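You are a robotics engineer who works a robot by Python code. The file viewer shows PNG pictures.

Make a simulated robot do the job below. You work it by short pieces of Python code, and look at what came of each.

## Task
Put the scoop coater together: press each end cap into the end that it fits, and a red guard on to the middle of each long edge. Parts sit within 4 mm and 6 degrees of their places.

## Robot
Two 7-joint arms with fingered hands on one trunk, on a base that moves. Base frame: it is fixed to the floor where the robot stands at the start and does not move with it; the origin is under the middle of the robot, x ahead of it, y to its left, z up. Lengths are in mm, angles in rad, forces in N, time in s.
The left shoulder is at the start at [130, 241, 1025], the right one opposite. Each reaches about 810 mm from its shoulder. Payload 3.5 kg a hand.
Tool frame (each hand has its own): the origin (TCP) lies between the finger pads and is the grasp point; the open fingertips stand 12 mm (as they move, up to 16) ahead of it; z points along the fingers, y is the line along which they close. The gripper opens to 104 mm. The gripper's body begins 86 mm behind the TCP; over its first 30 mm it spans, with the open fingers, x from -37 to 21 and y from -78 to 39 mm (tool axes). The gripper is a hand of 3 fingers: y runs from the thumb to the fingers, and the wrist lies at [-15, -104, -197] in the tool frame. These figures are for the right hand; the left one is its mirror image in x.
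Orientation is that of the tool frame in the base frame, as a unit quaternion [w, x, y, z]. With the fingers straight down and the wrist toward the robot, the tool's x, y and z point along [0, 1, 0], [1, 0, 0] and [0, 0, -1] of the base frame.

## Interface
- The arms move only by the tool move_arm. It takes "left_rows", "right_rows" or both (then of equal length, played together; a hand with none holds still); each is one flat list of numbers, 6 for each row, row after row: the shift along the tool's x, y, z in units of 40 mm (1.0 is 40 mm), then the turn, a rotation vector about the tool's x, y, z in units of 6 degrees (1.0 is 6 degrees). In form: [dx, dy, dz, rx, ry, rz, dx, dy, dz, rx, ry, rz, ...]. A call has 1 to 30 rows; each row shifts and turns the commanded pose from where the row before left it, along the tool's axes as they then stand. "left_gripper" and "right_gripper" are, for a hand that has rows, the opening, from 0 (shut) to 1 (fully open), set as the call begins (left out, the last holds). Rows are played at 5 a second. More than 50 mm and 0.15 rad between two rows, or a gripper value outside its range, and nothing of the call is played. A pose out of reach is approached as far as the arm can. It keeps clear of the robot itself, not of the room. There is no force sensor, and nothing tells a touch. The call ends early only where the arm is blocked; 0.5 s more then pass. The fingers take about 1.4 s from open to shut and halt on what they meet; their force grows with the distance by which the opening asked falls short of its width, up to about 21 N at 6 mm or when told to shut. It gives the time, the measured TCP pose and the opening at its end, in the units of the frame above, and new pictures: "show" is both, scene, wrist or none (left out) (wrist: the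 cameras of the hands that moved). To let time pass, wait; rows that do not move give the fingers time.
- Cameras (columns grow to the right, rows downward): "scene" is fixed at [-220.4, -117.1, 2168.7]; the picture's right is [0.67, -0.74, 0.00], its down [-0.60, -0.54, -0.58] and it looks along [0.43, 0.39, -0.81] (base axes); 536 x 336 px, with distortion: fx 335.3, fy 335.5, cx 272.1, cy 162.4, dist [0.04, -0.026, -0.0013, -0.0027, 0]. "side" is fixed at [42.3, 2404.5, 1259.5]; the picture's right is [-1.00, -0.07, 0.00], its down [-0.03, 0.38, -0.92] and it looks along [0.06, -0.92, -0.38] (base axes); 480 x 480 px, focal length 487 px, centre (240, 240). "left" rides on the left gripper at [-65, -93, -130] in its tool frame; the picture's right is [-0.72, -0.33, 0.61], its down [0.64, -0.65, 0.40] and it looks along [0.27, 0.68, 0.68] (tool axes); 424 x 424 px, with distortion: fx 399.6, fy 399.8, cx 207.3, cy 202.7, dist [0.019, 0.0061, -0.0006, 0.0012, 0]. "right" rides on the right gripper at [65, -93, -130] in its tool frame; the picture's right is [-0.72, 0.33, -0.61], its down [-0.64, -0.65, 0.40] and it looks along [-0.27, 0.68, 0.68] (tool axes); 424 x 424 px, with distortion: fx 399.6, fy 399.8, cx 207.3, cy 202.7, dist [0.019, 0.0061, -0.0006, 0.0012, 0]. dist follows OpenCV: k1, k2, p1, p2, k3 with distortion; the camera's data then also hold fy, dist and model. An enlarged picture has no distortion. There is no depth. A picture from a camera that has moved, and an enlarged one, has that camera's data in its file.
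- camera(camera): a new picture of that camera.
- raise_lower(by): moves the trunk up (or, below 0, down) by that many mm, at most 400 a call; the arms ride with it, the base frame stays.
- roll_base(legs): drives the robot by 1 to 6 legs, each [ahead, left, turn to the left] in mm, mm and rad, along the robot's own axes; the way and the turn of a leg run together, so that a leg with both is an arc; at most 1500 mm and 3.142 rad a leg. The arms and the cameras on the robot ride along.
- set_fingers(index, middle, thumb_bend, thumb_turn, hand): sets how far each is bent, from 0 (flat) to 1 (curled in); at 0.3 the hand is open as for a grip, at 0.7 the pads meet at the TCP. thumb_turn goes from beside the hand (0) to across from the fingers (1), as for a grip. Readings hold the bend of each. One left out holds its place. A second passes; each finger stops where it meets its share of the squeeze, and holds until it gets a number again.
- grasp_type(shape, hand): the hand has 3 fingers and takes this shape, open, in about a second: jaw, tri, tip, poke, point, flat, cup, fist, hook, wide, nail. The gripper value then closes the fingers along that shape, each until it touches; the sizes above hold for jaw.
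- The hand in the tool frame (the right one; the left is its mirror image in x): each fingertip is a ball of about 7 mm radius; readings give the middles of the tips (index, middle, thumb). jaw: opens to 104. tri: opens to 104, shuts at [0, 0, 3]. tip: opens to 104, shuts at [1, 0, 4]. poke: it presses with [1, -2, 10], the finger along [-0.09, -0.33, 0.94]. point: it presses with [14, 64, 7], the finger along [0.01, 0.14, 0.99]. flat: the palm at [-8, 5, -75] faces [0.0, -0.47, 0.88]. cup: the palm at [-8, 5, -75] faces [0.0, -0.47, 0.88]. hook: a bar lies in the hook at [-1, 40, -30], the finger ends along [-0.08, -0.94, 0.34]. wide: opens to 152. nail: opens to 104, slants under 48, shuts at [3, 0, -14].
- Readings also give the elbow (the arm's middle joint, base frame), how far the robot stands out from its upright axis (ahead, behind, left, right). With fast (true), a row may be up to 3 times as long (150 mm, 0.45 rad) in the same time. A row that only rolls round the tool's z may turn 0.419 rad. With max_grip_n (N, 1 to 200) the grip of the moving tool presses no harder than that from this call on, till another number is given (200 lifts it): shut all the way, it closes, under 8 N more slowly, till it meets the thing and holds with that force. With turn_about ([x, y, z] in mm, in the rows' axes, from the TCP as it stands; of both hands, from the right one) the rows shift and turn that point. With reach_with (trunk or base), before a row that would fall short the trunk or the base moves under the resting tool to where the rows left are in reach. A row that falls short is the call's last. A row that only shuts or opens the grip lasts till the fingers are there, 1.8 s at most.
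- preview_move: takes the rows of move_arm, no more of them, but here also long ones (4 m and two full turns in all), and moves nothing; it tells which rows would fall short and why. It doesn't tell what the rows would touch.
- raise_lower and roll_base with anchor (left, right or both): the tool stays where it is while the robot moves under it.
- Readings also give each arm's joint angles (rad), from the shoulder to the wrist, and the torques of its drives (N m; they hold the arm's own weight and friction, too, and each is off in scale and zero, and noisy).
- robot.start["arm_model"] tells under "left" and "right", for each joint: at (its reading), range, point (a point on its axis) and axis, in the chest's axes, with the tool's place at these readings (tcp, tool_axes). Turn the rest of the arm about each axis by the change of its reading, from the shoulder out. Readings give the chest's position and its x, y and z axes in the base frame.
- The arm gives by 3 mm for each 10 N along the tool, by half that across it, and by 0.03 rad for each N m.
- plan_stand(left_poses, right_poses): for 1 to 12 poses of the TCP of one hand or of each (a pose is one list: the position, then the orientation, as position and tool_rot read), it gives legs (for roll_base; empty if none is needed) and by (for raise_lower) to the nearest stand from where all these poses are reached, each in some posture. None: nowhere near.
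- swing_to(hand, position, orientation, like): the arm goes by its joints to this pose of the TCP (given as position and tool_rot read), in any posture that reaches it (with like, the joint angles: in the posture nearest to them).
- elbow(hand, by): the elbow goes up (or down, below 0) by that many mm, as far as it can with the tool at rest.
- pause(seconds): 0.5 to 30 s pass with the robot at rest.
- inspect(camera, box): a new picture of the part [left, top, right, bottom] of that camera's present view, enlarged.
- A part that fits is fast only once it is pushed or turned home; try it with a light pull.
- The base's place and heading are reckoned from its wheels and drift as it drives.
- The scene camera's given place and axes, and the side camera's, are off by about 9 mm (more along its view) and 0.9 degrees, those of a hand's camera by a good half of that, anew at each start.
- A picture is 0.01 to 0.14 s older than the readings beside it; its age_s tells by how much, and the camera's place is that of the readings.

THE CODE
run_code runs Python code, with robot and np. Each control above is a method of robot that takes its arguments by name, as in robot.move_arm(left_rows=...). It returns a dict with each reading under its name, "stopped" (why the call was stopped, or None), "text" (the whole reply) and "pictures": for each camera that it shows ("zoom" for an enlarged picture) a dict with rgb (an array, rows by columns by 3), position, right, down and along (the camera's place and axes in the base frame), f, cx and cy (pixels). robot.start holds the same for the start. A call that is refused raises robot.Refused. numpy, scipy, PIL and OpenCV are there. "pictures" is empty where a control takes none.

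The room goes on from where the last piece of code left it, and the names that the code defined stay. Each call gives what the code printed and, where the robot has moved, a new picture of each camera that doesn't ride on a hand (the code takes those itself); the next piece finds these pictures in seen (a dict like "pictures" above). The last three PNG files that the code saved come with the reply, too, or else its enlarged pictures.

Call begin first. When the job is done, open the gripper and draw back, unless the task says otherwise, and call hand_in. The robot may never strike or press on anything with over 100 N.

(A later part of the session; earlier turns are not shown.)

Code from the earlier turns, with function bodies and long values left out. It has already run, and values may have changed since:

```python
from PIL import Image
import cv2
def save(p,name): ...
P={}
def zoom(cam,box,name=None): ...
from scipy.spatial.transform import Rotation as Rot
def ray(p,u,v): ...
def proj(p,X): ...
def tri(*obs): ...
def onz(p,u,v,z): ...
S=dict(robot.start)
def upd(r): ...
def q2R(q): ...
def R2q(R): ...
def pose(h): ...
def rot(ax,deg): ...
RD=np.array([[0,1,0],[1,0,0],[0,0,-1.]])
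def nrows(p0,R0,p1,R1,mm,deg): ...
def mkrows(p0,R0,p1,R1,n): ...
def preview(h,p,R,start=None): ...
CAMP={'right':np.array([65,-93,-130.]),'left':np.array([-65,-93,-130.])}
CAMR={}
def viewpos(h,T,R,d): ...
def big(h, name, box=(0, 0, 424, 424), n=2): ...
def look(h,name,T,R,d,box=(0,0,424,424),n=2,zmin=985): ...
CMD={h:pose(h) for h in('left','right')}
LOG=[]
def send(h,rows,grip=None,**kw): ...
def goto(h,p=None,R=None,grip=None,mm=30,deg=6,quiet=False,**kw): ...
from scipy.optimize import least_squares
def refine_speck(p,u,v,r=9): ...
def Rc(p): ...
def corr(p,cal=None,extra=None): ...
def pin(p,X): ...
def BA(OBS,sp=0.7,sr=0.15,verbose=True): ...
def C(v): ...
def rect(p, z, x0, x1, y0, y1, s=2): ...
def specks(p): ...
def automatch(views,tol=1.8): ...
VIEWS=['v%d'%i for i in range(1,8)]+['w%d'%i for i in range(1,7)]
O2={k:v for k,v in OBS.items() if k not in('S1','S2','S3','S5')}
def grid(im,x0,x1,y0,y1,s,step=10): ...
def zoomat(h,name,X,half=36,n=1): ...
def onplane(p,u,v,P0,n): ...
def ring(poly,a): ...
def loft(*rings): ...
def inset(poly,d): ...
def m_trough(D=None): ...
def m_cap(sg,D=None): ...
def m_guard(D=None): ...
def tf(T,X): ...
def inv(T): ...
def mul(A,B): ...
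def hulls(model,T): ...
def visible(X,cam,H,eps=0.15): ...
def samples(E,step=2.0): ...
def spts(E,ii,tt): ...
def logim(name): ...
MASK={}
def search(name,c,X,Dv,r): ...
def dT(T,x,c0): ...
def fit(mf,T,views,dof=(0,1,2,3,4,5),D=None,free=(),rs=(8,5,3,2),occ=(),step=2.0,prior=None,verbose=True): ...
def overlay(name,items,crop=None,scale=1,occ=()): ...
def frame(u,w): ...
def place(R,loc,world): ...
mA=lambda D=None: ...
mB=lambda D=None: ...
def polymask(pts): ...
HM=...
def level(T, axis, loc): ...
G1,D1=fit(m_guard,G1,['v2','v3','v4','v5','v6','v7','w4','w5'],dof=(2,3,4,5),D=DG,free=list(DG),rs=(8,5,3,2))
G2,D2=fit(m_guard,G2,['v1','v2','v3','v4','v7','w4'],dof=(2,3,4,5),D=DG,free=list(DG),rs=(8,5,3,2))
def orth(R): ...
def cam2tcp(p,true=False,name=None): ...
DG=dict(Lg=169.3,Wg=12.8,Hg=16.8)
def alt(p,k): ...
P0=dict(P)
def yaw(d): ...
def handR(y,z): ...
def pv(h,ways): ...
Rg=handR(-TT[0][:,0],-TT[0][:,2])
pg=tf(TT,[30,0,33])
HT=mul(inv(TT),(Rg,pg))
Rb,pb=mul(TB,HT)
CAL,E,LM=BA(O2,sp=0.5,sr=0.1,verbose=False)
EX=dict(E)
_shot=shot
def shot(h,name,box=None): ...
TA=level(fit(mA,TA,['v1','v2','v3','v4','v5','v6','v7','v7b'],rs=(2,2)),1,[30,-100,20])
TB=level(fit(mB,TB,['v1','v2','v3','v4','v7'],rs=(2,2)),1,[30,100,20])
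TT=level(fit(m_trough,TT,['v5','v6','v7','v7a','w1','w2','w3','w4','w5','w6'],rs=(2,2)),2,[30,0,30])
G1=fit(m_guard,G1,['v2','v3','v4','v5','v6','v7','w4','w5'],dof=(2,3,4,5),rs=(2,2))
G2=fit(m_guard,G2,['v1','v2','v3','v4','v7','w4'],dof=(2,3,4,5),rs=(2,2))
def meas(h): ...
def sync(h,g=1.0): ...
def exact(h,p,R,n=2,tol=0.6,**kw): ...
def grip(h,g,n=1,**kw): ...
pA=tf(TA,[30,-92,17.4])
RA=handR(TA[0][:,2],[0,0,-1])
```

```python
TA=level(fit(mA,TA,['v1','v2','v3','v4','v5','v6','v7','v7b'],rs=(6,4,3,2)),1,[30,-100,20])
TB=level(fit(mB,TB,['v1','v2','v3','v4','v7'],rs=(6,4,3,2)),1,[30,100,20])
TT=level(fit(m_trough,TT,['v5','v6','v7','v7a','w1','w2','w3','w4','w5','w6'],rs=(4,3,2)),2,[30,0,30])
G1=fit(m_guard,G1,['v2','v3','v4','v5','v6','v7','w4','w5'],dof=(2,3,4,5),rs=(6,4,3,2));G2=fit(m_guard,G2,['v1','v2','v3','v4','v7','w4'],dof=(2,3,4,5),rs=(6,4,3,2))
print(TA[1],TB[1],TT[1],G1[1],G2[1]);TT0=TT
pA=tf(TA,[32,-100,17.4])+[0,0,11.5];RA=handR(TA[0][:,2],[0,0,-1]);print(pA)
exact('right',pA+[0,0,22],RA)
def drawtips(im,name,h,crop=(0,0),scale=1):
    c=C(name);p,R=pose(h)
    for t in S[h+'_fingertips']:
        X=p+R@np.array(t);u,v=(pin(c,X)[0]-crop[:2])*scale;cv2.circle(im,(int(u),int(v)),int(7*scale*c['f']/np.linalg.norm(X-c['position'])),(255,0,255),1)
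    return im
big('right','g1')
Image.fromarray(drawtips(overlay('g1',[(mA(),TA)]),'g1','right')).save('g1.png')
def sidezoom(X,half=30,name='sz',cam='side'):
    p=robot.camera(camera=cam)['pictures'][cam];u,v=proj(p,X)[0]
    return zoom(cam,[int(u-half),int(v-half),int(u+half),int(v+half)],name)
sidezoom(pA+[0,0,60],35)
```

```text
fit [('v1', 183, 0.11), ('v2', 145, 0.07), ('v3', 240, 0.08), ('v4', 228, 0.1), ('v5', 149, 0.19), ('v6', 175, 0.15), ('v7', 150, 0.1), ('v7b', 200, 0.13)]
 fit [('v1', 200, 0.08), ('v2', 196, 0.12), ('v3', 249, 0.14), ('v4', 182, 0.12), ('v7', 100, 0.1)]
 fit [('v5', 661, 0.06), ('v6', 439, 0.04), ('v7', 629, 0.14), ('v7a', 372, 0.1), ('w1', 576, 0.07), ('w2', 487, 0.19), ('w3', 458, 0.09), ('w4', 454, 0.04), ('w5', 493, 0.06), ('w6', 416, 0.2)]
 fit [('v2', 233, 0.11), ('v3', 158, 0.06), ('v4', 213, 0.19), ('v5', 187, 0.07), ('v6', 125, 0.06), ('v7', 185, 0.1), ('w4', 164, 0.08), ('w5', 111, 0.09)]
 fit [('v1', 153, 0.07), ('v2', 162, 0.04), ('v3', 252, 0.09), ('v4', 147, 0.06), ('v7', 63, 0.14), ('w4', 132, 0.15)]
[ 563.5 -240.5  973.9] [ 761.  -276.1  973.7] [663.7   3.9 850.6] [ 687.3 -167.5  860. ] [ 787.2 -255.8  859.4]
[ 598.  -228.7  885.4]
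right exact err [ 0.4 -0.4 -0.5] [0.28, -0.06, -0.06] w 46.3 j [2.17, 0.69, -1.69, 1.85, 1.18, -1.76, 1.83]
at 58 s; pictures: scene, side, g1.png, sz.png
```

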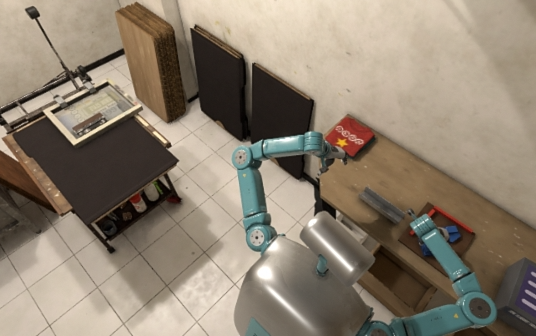

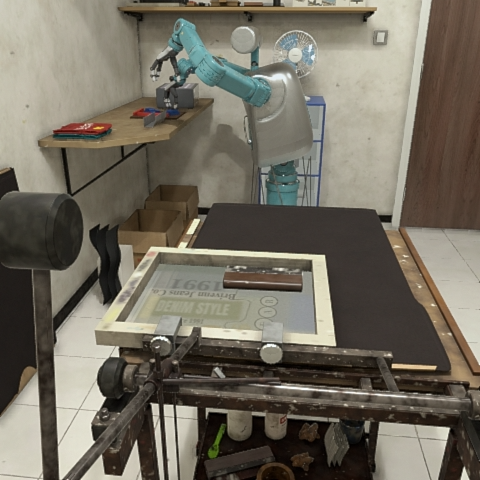

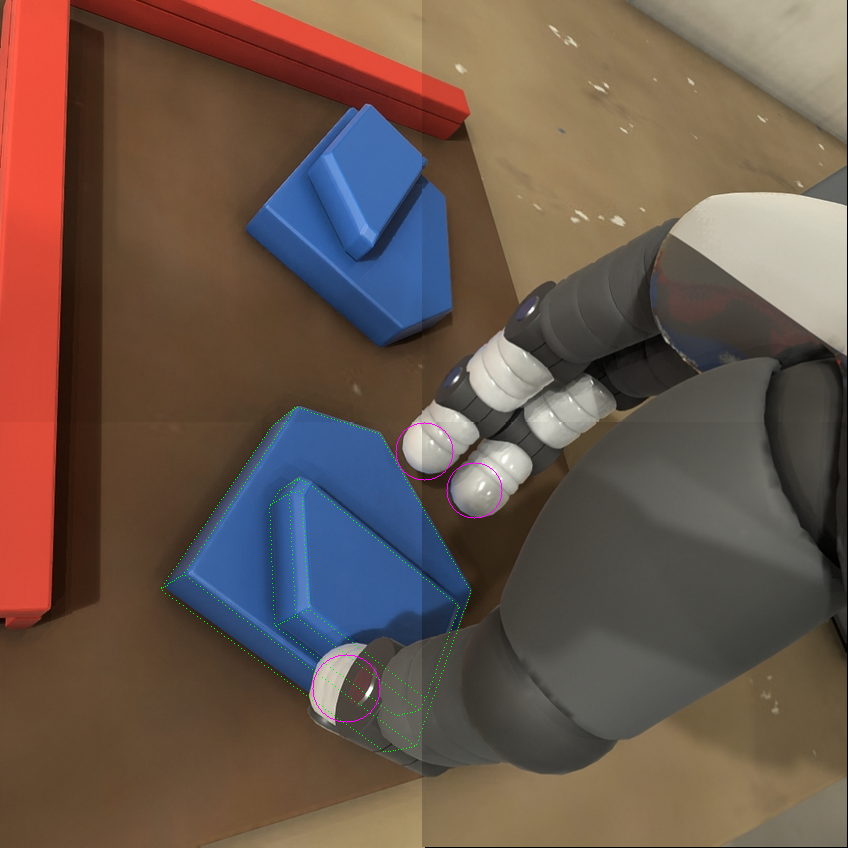

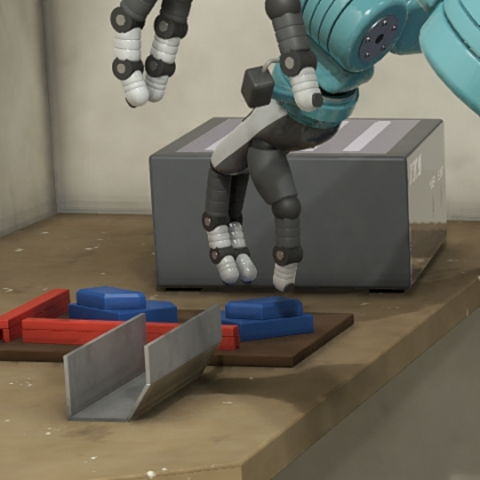

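```python
pA[2]=884.6
exact('right',pA+[0,0,4],RA,mm=10);goto('right',pA,RA,mm=5)
grip('right',0.0,max_grip_n=12)
HA=mul(inv((meas('right')[1],meas('right')[0])),TA)
goto('right',pA+[0,0,22],RA,mm=8)
print(S['right_grip_width'],S['right_fingertips'])
def hand(h):
    p,R=meas(h);return (R,p)
big('right','g2');Tn=mul(hand('right'),HA)
Image.fromarray(drawtips(overlay('g2',[(mA(),Tn)]),'g2','right')).save('g2.png')
sidezoom(pA+[0,0,60],35)
```

```text
right exact err [1.1 0.4 0.2] [-0.15, 0.36, 0.02] w 46.3 j [2.18, 0.69, -1.74, 1.86, 1.18, -1.73, 1.85]
right at [ 599.3 -228.8  884. ] err [ 1.3 -0.1 -0.6] rot [0.  0.3 0.1] w 46.3 j [2.17, 0.69, -1.74, 1.86, 1.18, -1.73, 1.85]
right w 25.7 [[6.3, 17.4, 3.8], [-10.7, 19.0, 3.7], [-0.7, -21.2, 3.4]] [0.62, 0.61, 0.6, 1.0]
right at [ 599.9 -228.2  907.1] err [1.9 0.5 0.5] rot [-0.1  0.3  0.1] w 25.3 j [2.21, 0.69, -1.71, 1.84, 1.21, -1.76, 1.82]
25.3 [[4.9, 17.8, 3.2], [-11.4, 18.8, 4.2], [-0.2, -19.2, 3.3]]
at 62 s; pictures: scene, side, g2.png, sz.png
```

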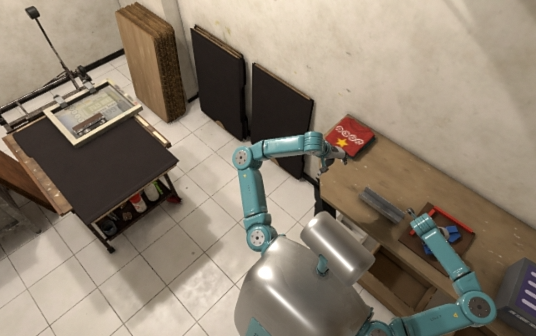

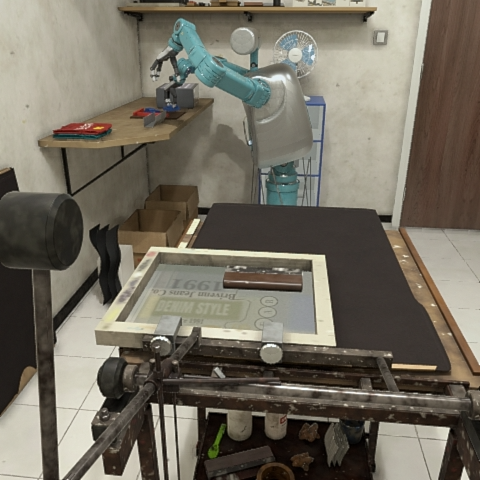

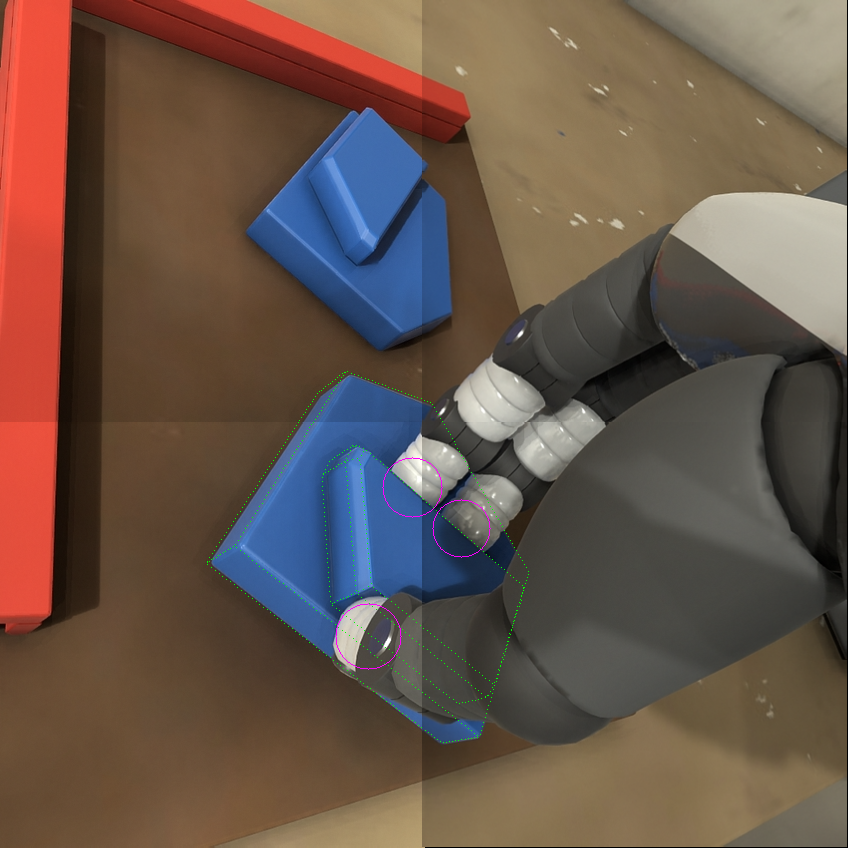

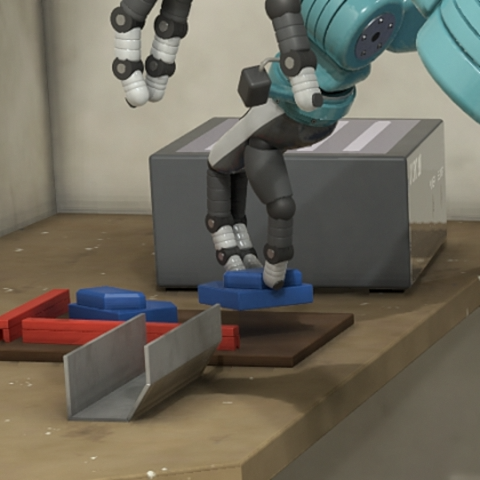

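```python
Rn=yaw(122);pn=np.array([615,-245,884.6])
TAn=mul((Rn,pn),HA)
Rg=handR(-TT[0][:,0],-TT[0][:,2]);pg=tf(TT,[30,15,33]);HT=mul(inv(TT),(Rg,pg))
Rb,pb=mul(TAn,HT);print(pb,Rb)
print(pv('left',[(pg+[0,0,100],Rg),(pg,Rg),(pg+[0,0,150],Rg),(pb+[0,0,60],Rb),(pb,Rb)]))
print(pv('right',[(pn+[0,0,22],yaw(40)),(pn+[0,0,22],Rn),(pn,Rn),(pn+[0,0,60],Rn)]))
```

```text
[ 610.1 -230.5  989.2] [[-0.   0.8  0.5]
 [-0.   0.5 -0.8]
 [-1.  -0.  -0. ]]
left hand would fall short: row 7, 8, 9 (row 7: the arm would meet the other arm; short by 17.0 mm and 0.122 rad; another posture of the arm reaches the last pose; with reach_with the robot looks for a place from which the rows are in reach)
left fingertips at the last pose, as now bent (base frame): [[661.0, -202.0, 996.0], [662.0, -203.0, 979.0], [561.0, -264.0, 990.0]]
every row is in reach
right fingertips at the last pose, as now bent (base frame): [[603.0, -232.0, 942.0], [616.0, -222.0, 941.0], [627.0, -261.0, 942.0]]
at 62 s; pictures: scene, side
```

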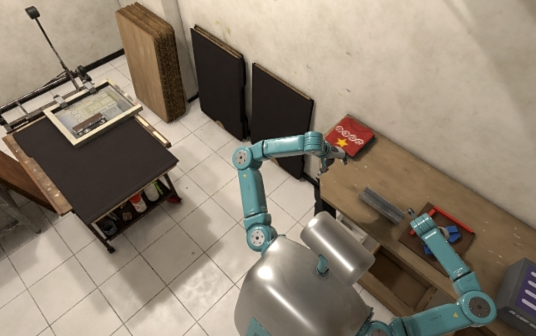

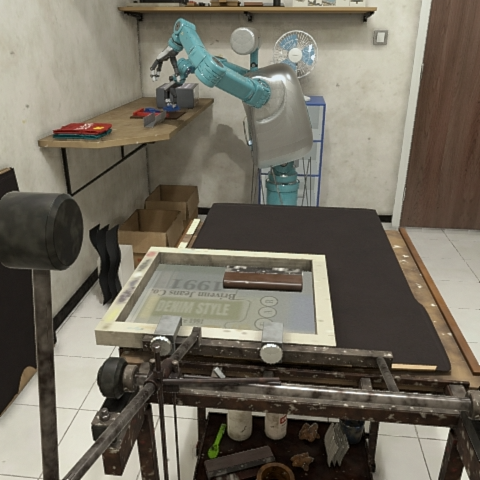

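```python
goto('right',pn+[0,0,22],yaw(40),deg=5);goto('right',pn+[0,0,22],Rn,deg=5)
exact('right',pn+[0,0,6],Rn,mm=8)
big('right','g3');Tn=mul(hand('right'),HA)
Tn2=fit(mA,Tn,['g3'],rs=(8,5,3,2));print(tf(Tn,[30,-100,20]),tf(Tn2,[30,-100,20]),Tn2[0])
Image.fromarray(drawtips(overlay('g3',[(mA(),Tn2)]),'g3','right')).save('g3.png')
```

```text
right at [ 616.9 -244.1  907.2] err [1.9 0.9 0.6] rot [-0.2  0.1  0.1] w 25.3 j [2.06, 0.99, -1.55, 1.67, 1.69, -1.08, -0.01]
right at [ 615.8 -245.2  907.5] err [ 0.8 -0.2  0.9] rot [ 0.1  0.  -0.1] w 25.3 j [1.98, 0.47, -1.4, 0.67, 2.11, -1.94, -1.74]
right exact err [-0.7 -0.2 -0.7] [0.05, -0.07, -0.15] w 25.3 j [1.94, 0.5, -1.4, 0.72, 2.1, -1.9, -1.74]
 fit [('g3', 150, 0.05)]
[ 615.5 -241.9  879.5] [ 616.3 -241.   878.8] [[-0.8  0.  -0.5]
 [-0.5  0.   0.8]
 [ 0.   1.   0. ]]
at 72 s; pictures: scene, side, g3.png
```

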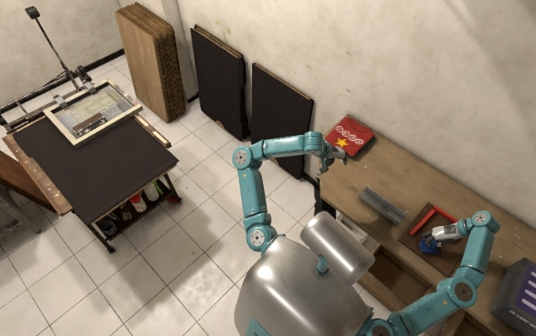

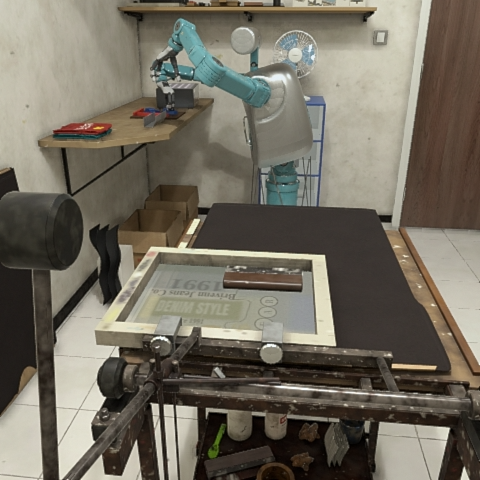

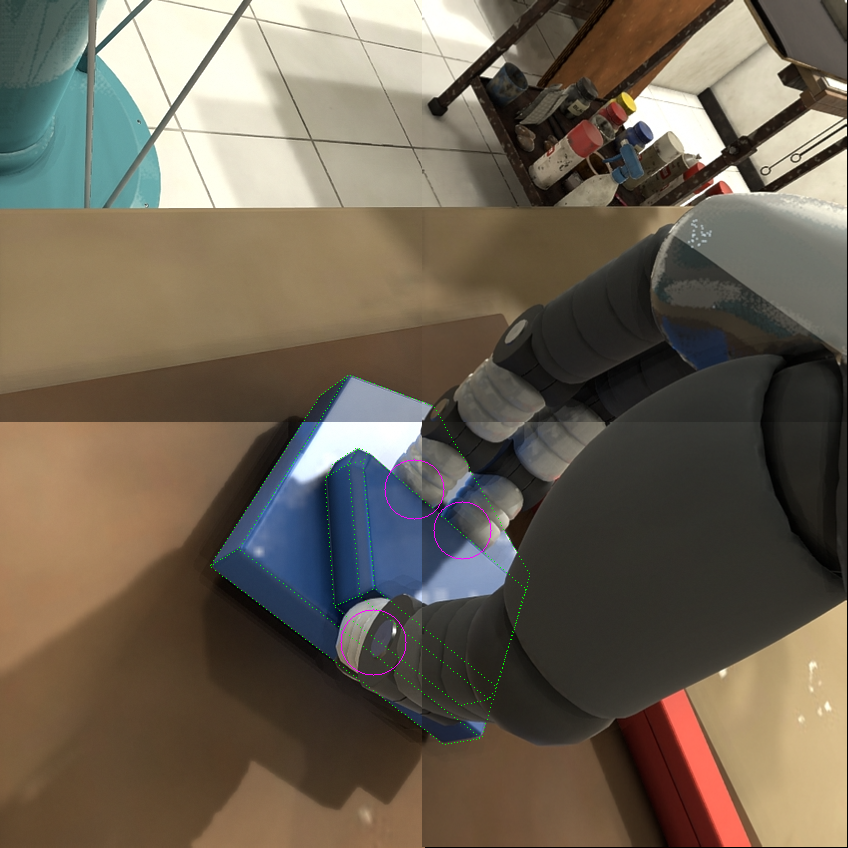

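```python
goto('right',pn+[0,0,0],Rn,mm=3)
grip('right',0.45)
goto('right',pn+[0,0,70],Rn,mm=15)
big('right','g4')
TA=place(level(Tn2,1,[30,-100,20])[0],[30,-100,20],list(tf(Tn2,[30,-100,20])[:2])+[873.6])
TA=fit(mA,TA,['g4'],dof=(2,3,4),rs=(8,5,3,2));print(tf(TA,[30,-100,20]))
Image.fromarray(overlay('g4',[(mA(),TA)])).save('g4.png')
goto('right',[600,-200,1000],yaw(50))
Rg=handR(-TT[0][:,0],-TT[0][:,2]);pg=tf(TT,[30,2,36]);print(pg)
goto('right',pg+[0,0,90],Rg,grip=0.85)
exact('right',pg+[0,0,40],Rg)
big('right','g5')
Image.fromarray(drawtips(overlay('g5',[(m_trough(),TT)]),'g5','right')).save('g5.png')
```

```text
right at [ 615.8 -246.8  884.3] err [ 0.8 -1.8 -0.3] rot [ 0.1  0.  -0.2] w 25.3 j [1.93, 0.5, -1.4, 0.72, 2.09, -1.9, -1.75]
right w 49.2 [[5.9, 31.3, 4.3], [-11.0, 32.2, 3.2], [0.1, -31.5, 2.9]] [0.52, 0.5, 0.51, 1.0]
right at [ 617.  -243.5  955.2] err [2.  1.5 0.6] rot [ 0.1  0.  -0.2] w 47.0 j [2.08, 0.39, -1.46, 0.5, 2.15, -2.03, -1.78]
 fit [('g4', 177, 0.11)]
[ 617.9 -242.1  873.6]
right at [ 602.4 -198.  1000.4] err [2.4 2.  0.4] rot [0.2 0.2 0. ] w 47.0 j [2.22, 0.85, -1.52, 1.56, 1.88, -1.23, -0.12]
[633.6   2.9 886.6]
right at [636.8   3.1 978.7] err [3.2 0.2 2.1] rot [-0.   0.  -0.3] w 88.0 j [2.37, 0.14, -1.75, 1.36, 1.44, -1.37, 1.28]
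right exact err [ 0.3  1.4 -0.2] [0.03, -0.1, -0.03] w 88.0 j [2.3, 0.16, -1.79, 1.45, 1.35, -1.32, 1.38]
at 82 s; pictures: scene, side, g4.png, g5.png
```

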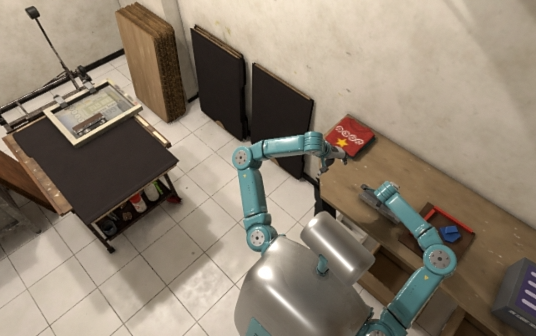

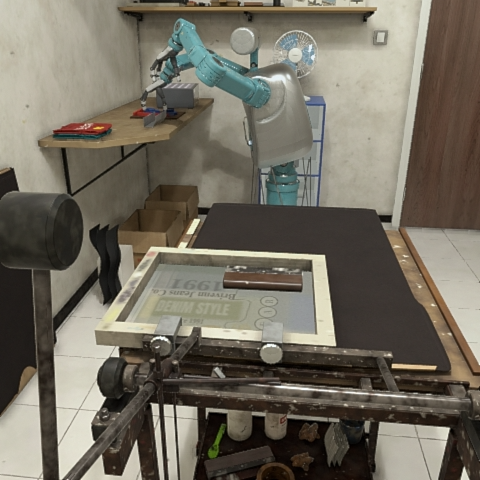

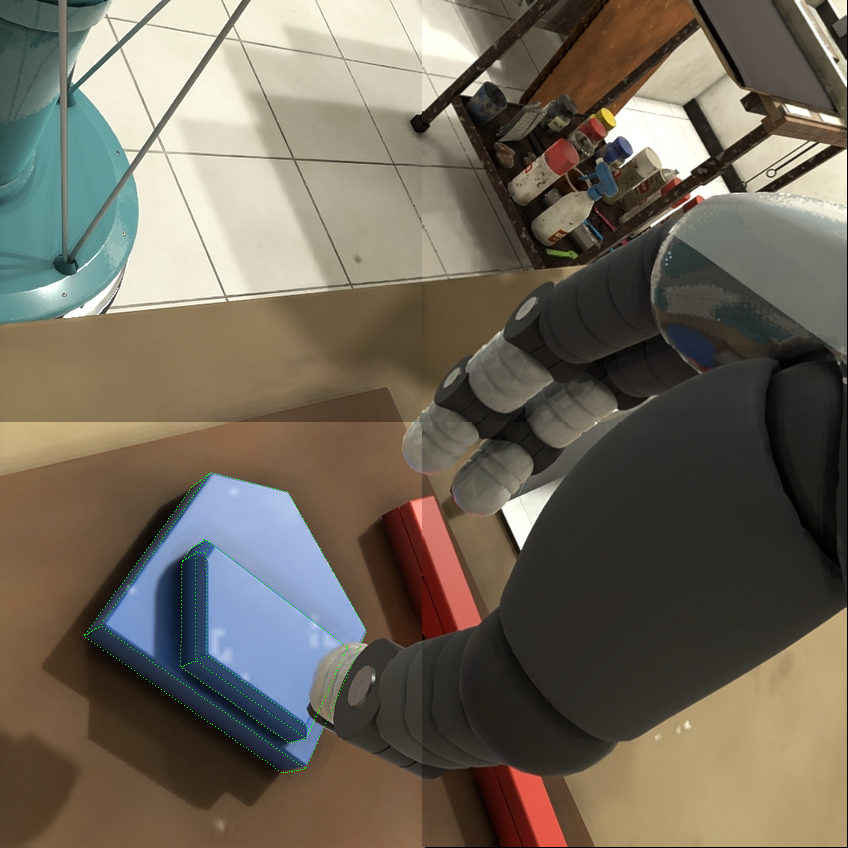

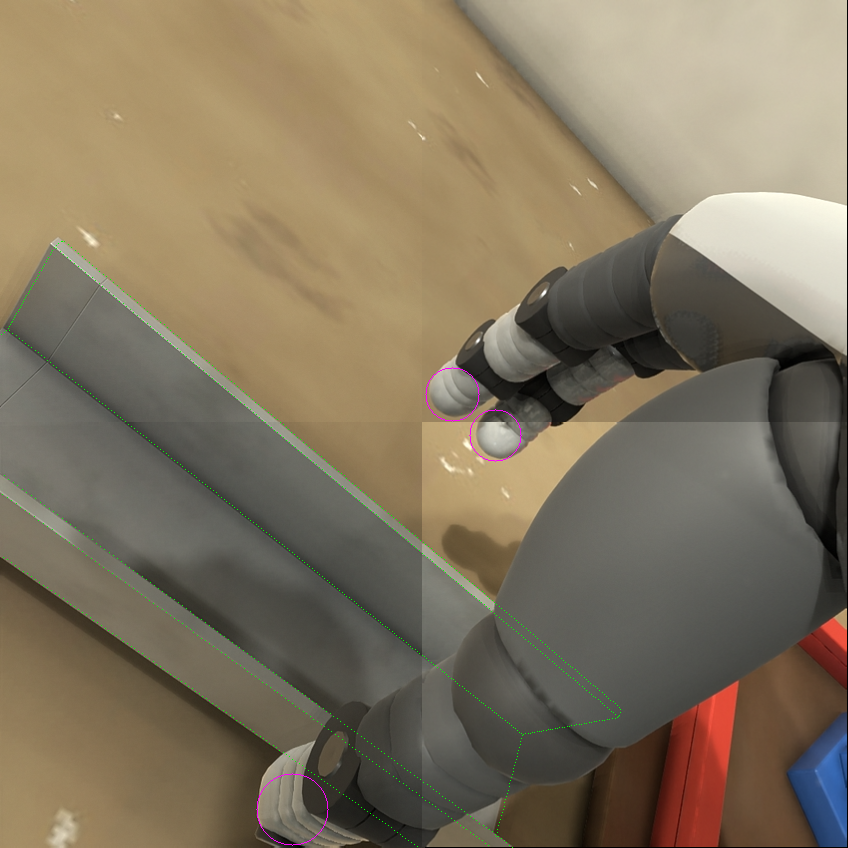

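```python
pg=tf(TT,[29.6,0,35.5])
exact('right',pg,Rg,mm=12)
grip('right',0.0,max_grip_n=200)
HT=mul(inv(hand('right')),TT)
goto('right',pg+[0,0,25],Rg,mm=8)
big('right','g6');Tn=mul(hand('right'),HT)
Image.fromarray(drawtips(overlay('g6',[(m_trough(),Tn)]),'g6','right')).save('g6.png')
print(S['right_fingertips'],S['right_joint torques'])
sidezoom(pg+[0,0,40],35)
```

```text
right exact err [ 0.5  1.1 -0.7] [0.31, -0.14, -0.14] w 88.0 j [2.23, 0.16, -1.84, 1.48, 1.28, -1.26, 1.45]
right w 54.0 [[6.1, 33.5, 3.9], [-10.7, 34.1, 4.3], [0.8, -35.8, 2.7]] [0.5, 0.49, 0.49, 1.0]
right at [635.1   3.9 910.9] err [ 1.  -1.  -0.2] rot [ 0.3 -0.2 -0.1] w 50.5 j [2.26, 0.16, -1.8, 1.47, 1.32, -1.29, 1.41]
[[6.6, 33.4, 4.3], [-10.7, 34.1, 4.3], [0.7, -34.3, 2.2]] [14.41, 0.83, 6.62, -2.68, -0.64, 0.11, 0.04]
at 87 s; pictures: scene, side, g6.png, sz.png
```

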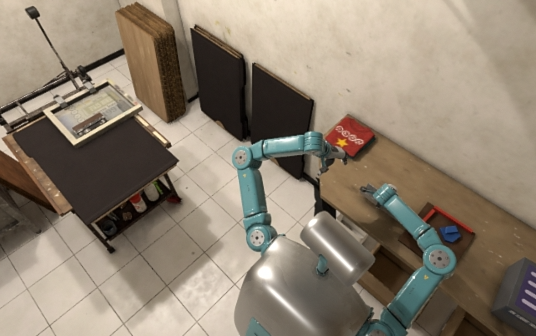

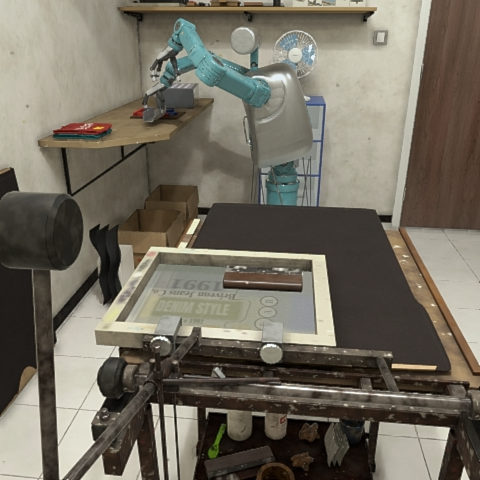

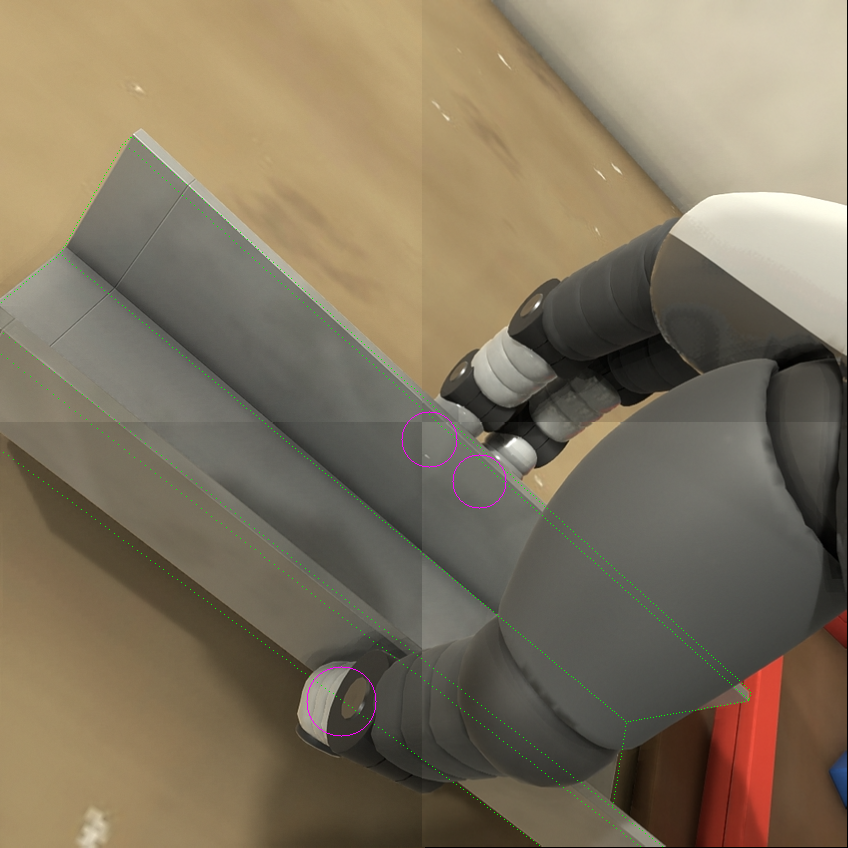

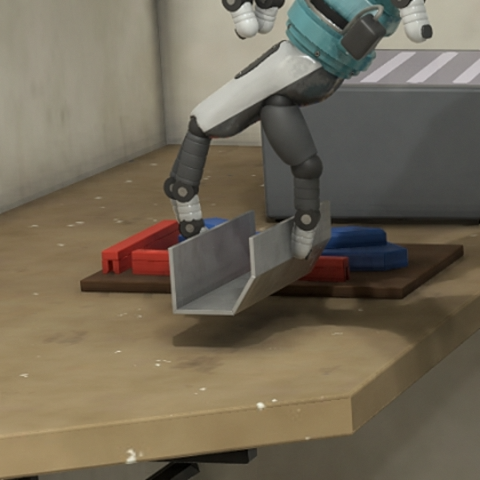

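```python
HM['rt']=polymask([(425,400),(450,350),(530,270),(670,205),(720,185),(848,195),(848,620),(640,755),(550,795),(440,800),(300,760),(288,700),(310,655),(380,640),(450,635),(490,610),(510,550),(540,505),(500,470)])
MASK['g6']=HM['rt']
Tn2=fit(m_trough,Tn,['g6'],rs=(14,10,6,3,2))
def diff(Ta,Tb,loc):
    # Tb relative to Ta, in Ta's axes, at local point loc
    D=mul(inv(Ta),Tb);return 'd(u,a,w)=%s rot=%s'%(np.round(tf(D,loc)-loc,1).tolist(),np.degrees(Rot.from_matrix(D[0]).as_rotvec()).round(1).tolist())
print(diff(Tn,Tn2,[30,0,33]))
Image.fromarray(overlay('g6',[(m_trough(),Tn2)])).save('g6.png')
HT=mul(inv(hand('right')),Tn2)
Rb,pb=mul(TB,inv(HT));print(pb,Rb)
goto('right',pg+[0,-20,160],Rg,mm=20)
print(pv('right',[(pb+[0,0,70],Rb),(pb,Rb)]))
```

```text
fit [('g6', 292, 0.02)]
d(u,a,w)=[-0.9, 0.0, 0.6] rot=[-0.7, -0.7, -0.5]
[ 716.1 -281.8  975. ] [[-0.   0.7  0.7]
 [ 0.  -0.7  0.7]
 [ 1.   0.  -0. ]]
right at [ 634.1  -16.6 1045.3] err [ 0.  -1.5 -0.8] rot [ 0.3 -0.  -0.1] w 50.6 j [2.41, 0.17, -1.65, 1.28, 1.48, -1.46, 1.15]
every row is in reach
right fingertips at the last pose, as now bent (base frame): [[744.0, -301.0, 980.0], [744.0, -302.0, 963.0], [692.0, -256.0, 974.0]]
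at 89 s; pictures: scene, side, g6.png
```

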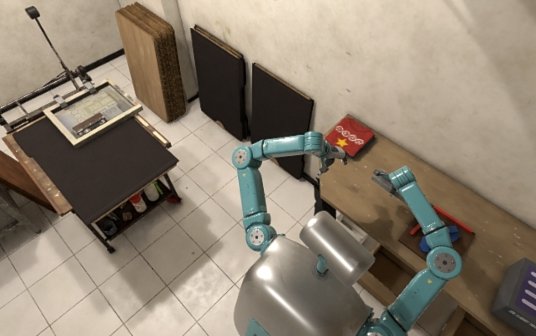

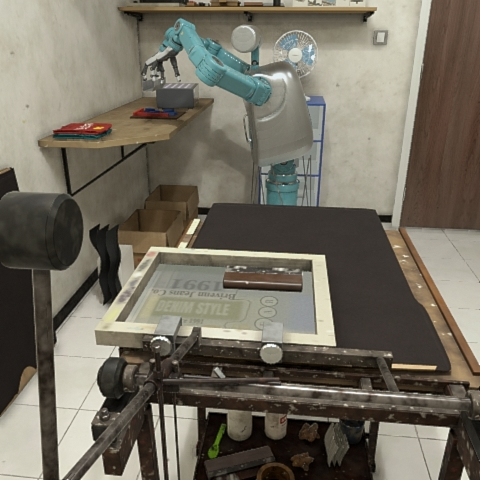

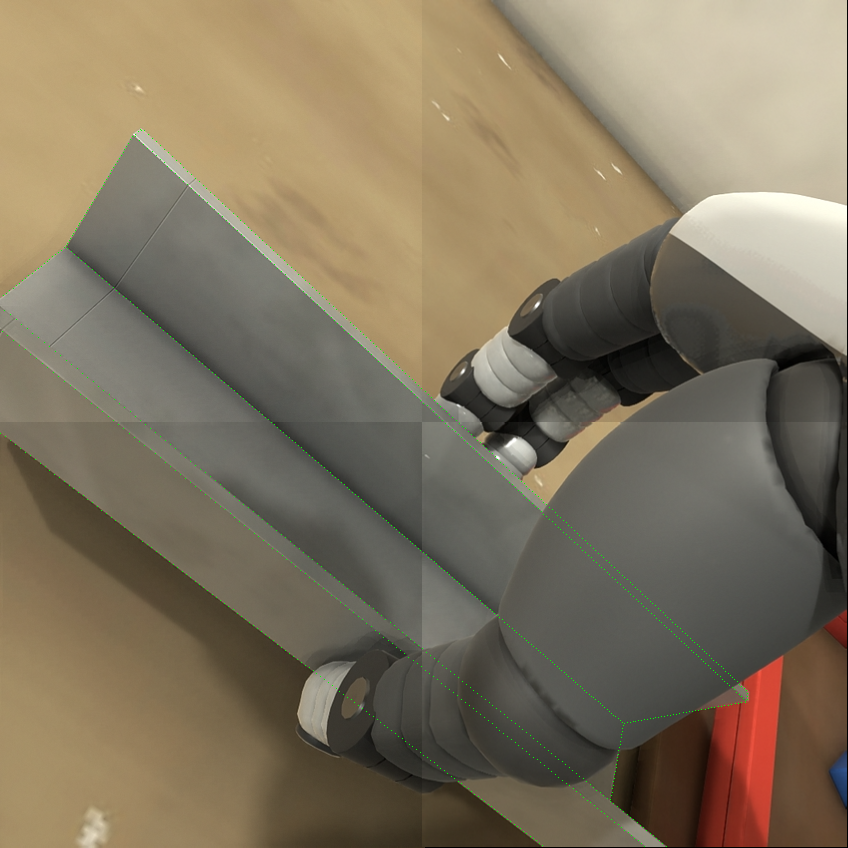

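```python
goto('right',pb+[0,0,70],Rb,mm=20,deg=4)
print(S['right_elbow'])
big('right','g7');MASK['g7']=HM['rt'];Tn=mul(hand('right'),HT)
Tn2=fit(m_trough,Tn,['g7'],rs=(10,6,3,2));print(diff(Tn,Tn2,[30,100,17]))
Image.fromarray(overlay('g7',[(m_trough(),Tn2),(mB(),TB)])).save('g7.png')
sidezoom(pb+[0,0,0],45)
for yw,ti,d in((-60,0,300),(-45,-10,300),(-30,-10,300),(-75,-10,320)):
    R=rot('z',yw)@rot('y',ti)@RD;p=viewpos('left',tf(TB,[30,90,20]),R,d);print(yw,ti,p,pv('left',[(p,R)])[:160])
```

```text
right at [ 716.  -282.6 1044.6] err [-0.1 -0.8 -0.4] rot [ 0.3 -0.1 -0. ] w 50.1 j [1.6, 1.16, -1.19, 1.85, 0.2, -0.49, 2.83]
[270.8, -506.7, 992.0]
 fit [('g7', 135, 0.06)]
d(u,a,w)=[-2.5, 1.2, 1.3] rot=[-0.1, 0.7, 1.7]
-60 0 [ 726.1 -148.8  978.4] left hand would fall short: row 3 (row 3: the arm is stretched; short by 77.0 mm and 0.105 rad; no clear posture reaches the last pose from here; it does with t
-45 -10 [ 683.9 -142.3  958.6] every row is in reach
left fingertips at the last pose, as now bent (base frame): [[720.0, -187.0, 966.0], [733.0, -176.0, 966.0], [643.0, -102.0, 947.0]]
-30 -10 [ 651.8 -157.4  958.6] every row is in reach
left fingertips at the last pose, as now bent (base frame): [[699.0, -192.0, 966.0], [708.0, -177.0, 965.0], [602.0, -129.0, 947.0]]
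-75 -10 [ 749.8 -123.8  971. ] left hand would fall short: row 3 (row 3: the arm is stretched; short by 78.0 mm and 0.175 rad; no clear posture reaches the last pose from here; it does with t
at 94 s; pictures: scene, side, g7.png, sz.png
```

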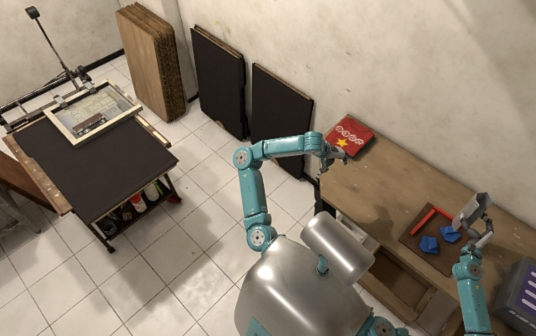

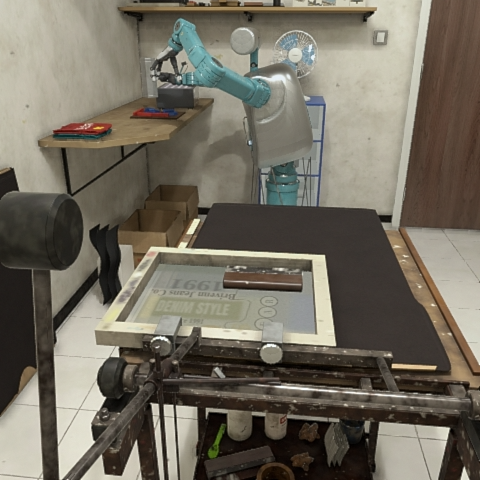

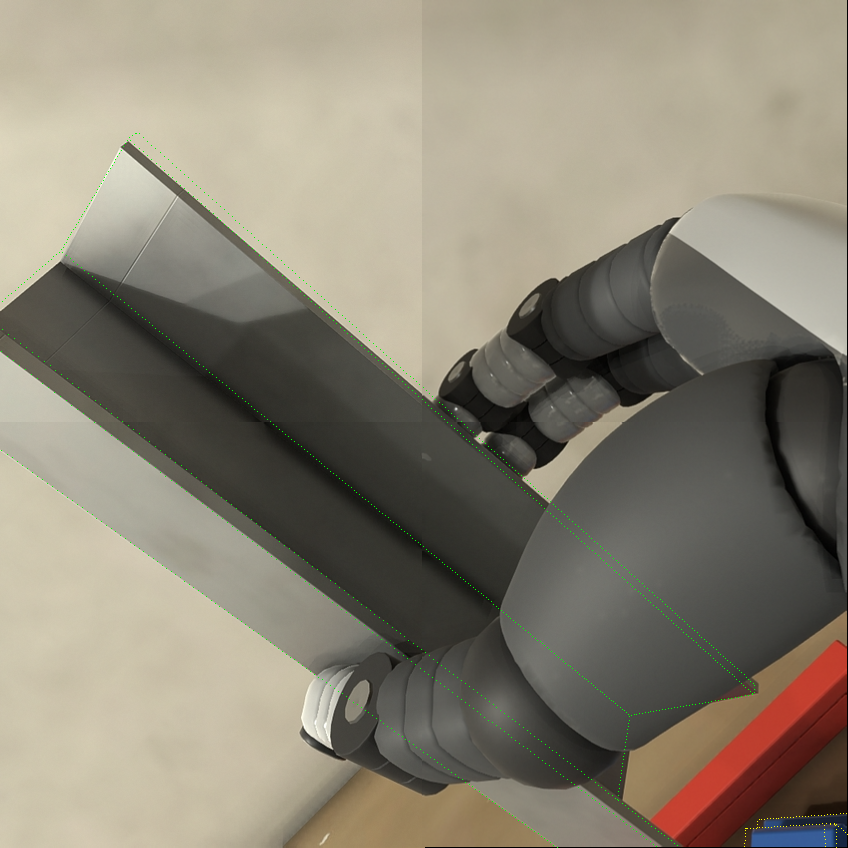

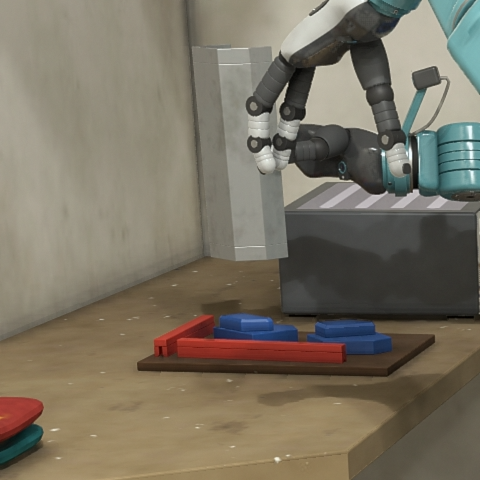

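```python
def pnp(T,obs,w=0.05):
    c0=np.mean([tf(T,o[1]) for o in obs],0)
    def res(x):
        T2=dT(T,np.r_[x[:3]/100,x[3:]],c0);return np.concatenate([pin(C(v),tf(T2,X))[0]-uv for v,X,uv in obs]+[x*w])
    x=least_squares(res,np.zeros(6)).x;return dT(T,np.r_[x[:3]/100,x[3:]],c0)
T3=pnp(Tn,[('g7',[0,-100,43.7],(127,141)),('g7',[3,-100,3],(62,262)),('g7',[0,100,43.7],(758,684))],w=0.5)
T3=fit(m_trough,T3,['g7'],rs=(8,5,3,2));print(diff(Tn,T3,[30,100,17]))
Image.fromarray(overlay('g7',[(m_trough(),T3)])).save('g7.png')
HT=mul(inv(hand('right')),T3)
Rb,pb=mul(TB,inv(HT))
exact('right',pb+[0,0,26],Rb,mm=12,deg=2)
RL=rot('z',-35)@rot('y',-10)@RD;pL=viewpos('left',tf(TB,[30,80,20]),RL,340);print(pL)
goto('left',pL+[-20,60,40],RL);goto('left',pL,RL,mm=20);upd(robot.pause(seconds=0.5))
big('left','h1');MASK['h1']=HM['left']
Tn=mul(hand('right'),HT)
Image.fromarray(overlay('h1',[(m_trough(),Tn),(mB(),TB)])).save('h1.png')
zoomat('left','h1a',tf(TB,[30,85,25]),60,2)
Image.fromarray(overlay('h1a',[(m_trough(),Tn),(mB(),TB)])).save('h1a.png')
```

```text
fit [('g7', 207, 0.08)]
d(u,a,w)=[-1.5, 0.7, 3.3] rot=[2.0, -0.0, 0.8]
right exact err [-0.3 -1.  -0.9] [0.18, -0.1, 0.14] w 50.0 j [1.25, 1.1, -0.9, 1.84, 0.03, -0.45, 2.86]
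[ 636.2 -133.8  993.5]
left at [ 615.7  -77.  1033. ] err [-0.5 -3.2 -0.5] rot [-0.1 -0.   0.1] w 103.8 j [2.26, 0.18, -1.45, 1.41, 1.39, -1.17, 0.74]
left at [ 634.6 -134.1  994.5] err [-1.6 -0.3  1. ] rot [-0.2  0.   0.1] w 103.8 j [2.19, -0.02, -1.49, 1.19, 1.31, -1.1, 0.72]
at 100 s; pictures: scene, side, g7.png, h1.png, h1a.png
```

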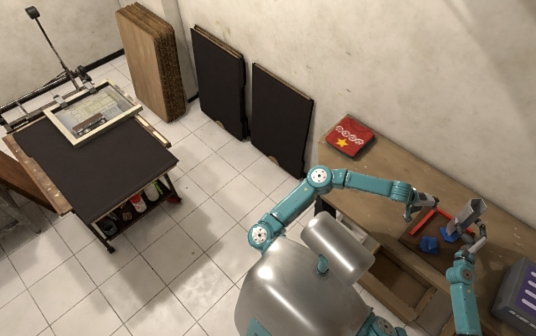

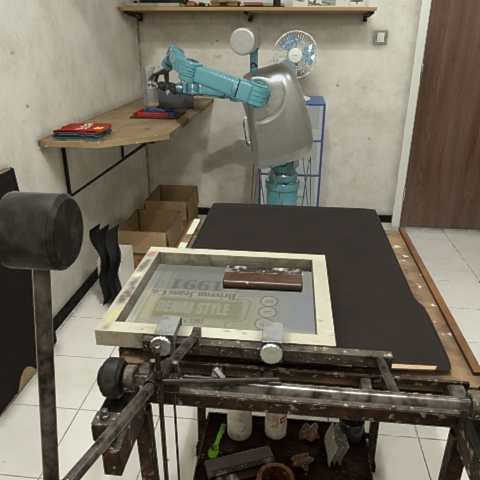

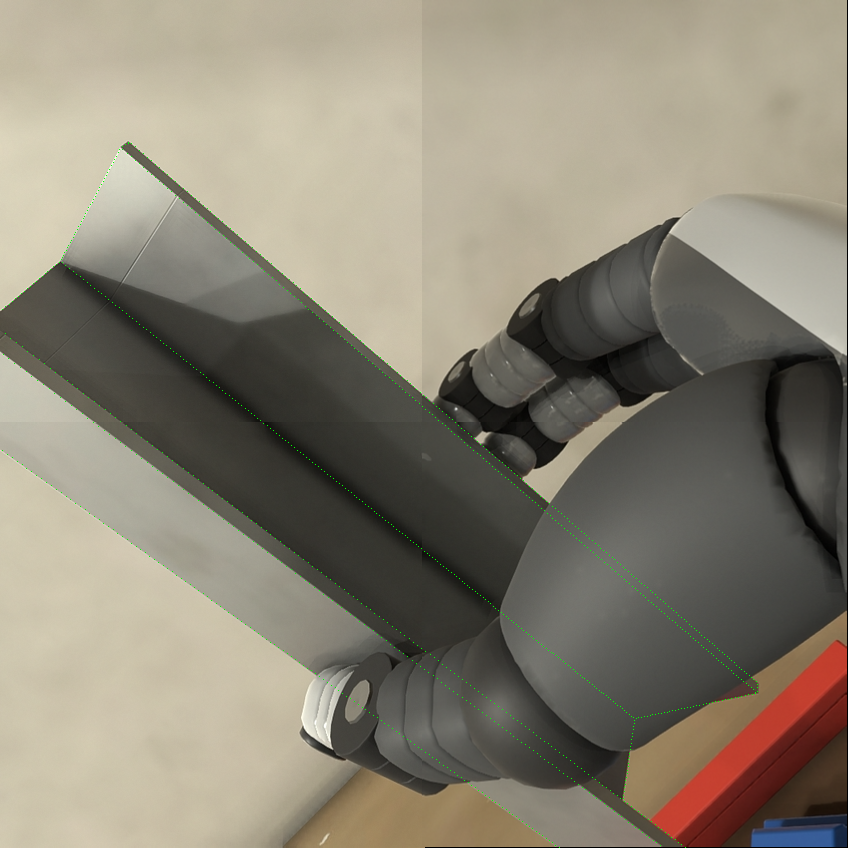

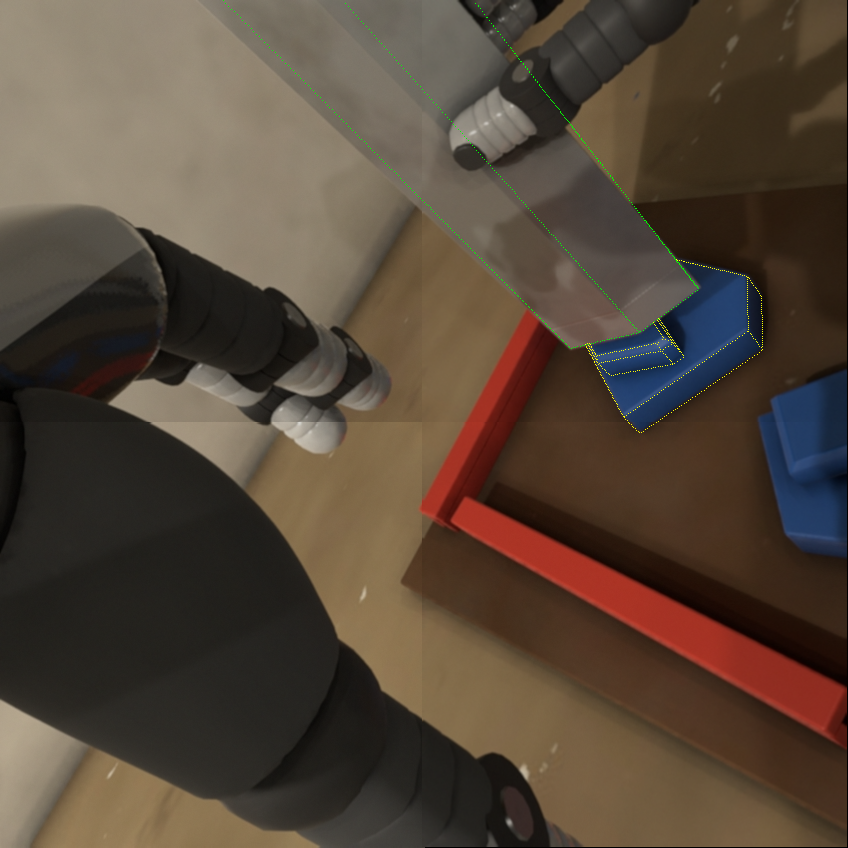

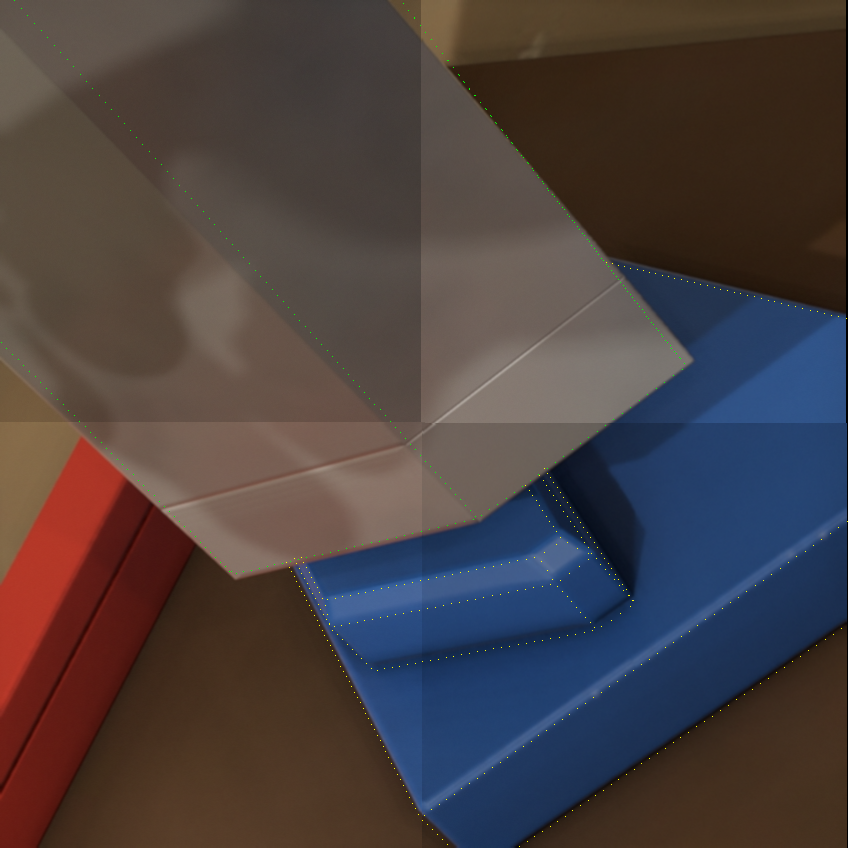

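```python
def regcam(name,items,rs=(5,3,2),also=()):
    # correct one picture's camera (rotation only) on parts of known pose
    for r in rs:
        c=C(name);H=[];data=[]
        for M,T in list(items)+list(also): H+=hulls(M,T)
        for M,T in items:
            X,Dv=spts(M[0],*samples(M[0],2.));X=tf(T,X);q,n,ok,w=search(name,c,X,Dv@T[0].T,r*max(1,(c['f']/800)**0.7));ok&=visible(X,c['position'],H);data.append((X[ok],q[ok],n[ok]))
        X,q,n=[np.vstack(a) for a in zip(*data)];sc=np.linalg.norm(X-c['position'],axis=1)/c['f'];sg=np.array([np.radians(0.1)]*3+[0.5]*3)
        s=least_squares(lambda x:np.r_[((pin(corr(P[name],None,x*sg),X)-q)*n).sum(1)*sc,x*0.3],EX.get(name,np.zeros(6))/sg,loss='cauchy',f_scale=0.1*r+0.05)
        EX[name]=s.x*sg
    print(' reg',name,len(X),np.degrees(EX[name][:3]).round(2).tolist(),EX[name][3:].round(1).tolist())
def fitpair(tag,Tguess,pts=None):
    t0=S['t'];big('right',tag+'r');big('left',tag+'l',(212,0,424,212),2);MASK[tag+'r']=HM['rt']
    regcam(tag+'l',[(mB(),TB)],also=[(m_trough(),Tguess)])
    T=fit(m_trough,Tguess,[tag+'r',tag+'l'],rs=(14,10,6,4,2))
    print('t',t0,S['t'],'vs cap',diff(TB,T,[30,100,17]),'in hand',diff(mul(hand('right'),HT),T,[30,0,33]))
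    return T
Tg=mul(Tn,(rot('x',2.5),np.array([30,0,33])-rot('x',2.5)@[30,0,33]))
Ta=fitpair('i1',Tg)
upd(robot.pause(seconds=2))
Tb=fitpair('i2',Ta)
Image.fromarray(overlay('i2r',[(m_trough(),Tb),(mB(),TB)])).save('o1.png')
Image.fromarray(overlay('i2l',[(m_trough(),Tb),(mB(),TB)])).save('o2.png')
```

```text
reg i1l 116 [-0.08, 0.03, 0.0] [0.1, 0.1, 1.1]
 fit [('i1r', 174, 0.06), ('i1l', 56, 0.11)]
t 100.3 100.3 vs cap d(u,a,w)=[-0.5, -25.3, -0.9] rot=[0.2, 0.3, -0.3] in hand d(u,a,w)=[-0.3, 0.6, -1.5] rot=[0.4, 0.4, -0.2]
 reg i2l 118 [-0.1, 0.01, -0.02] [0.2, -0.1, 0.9]
 fit [('i2r', 138, 0.09), ('i2l', 39, 0.23)]
t 102.3 102.3 vs cap d(u,a,w)=[-0.1, -25.6, -0.7] rot=[0.4, 0.3, -0.5] in hand d(u,a,w)=[-0.3, 0.4, -1.6] rot=[0.6, 0.5, -0.4]
at 102 s; pictures: scene, side, i2l.png, o1.png, o2.png
```

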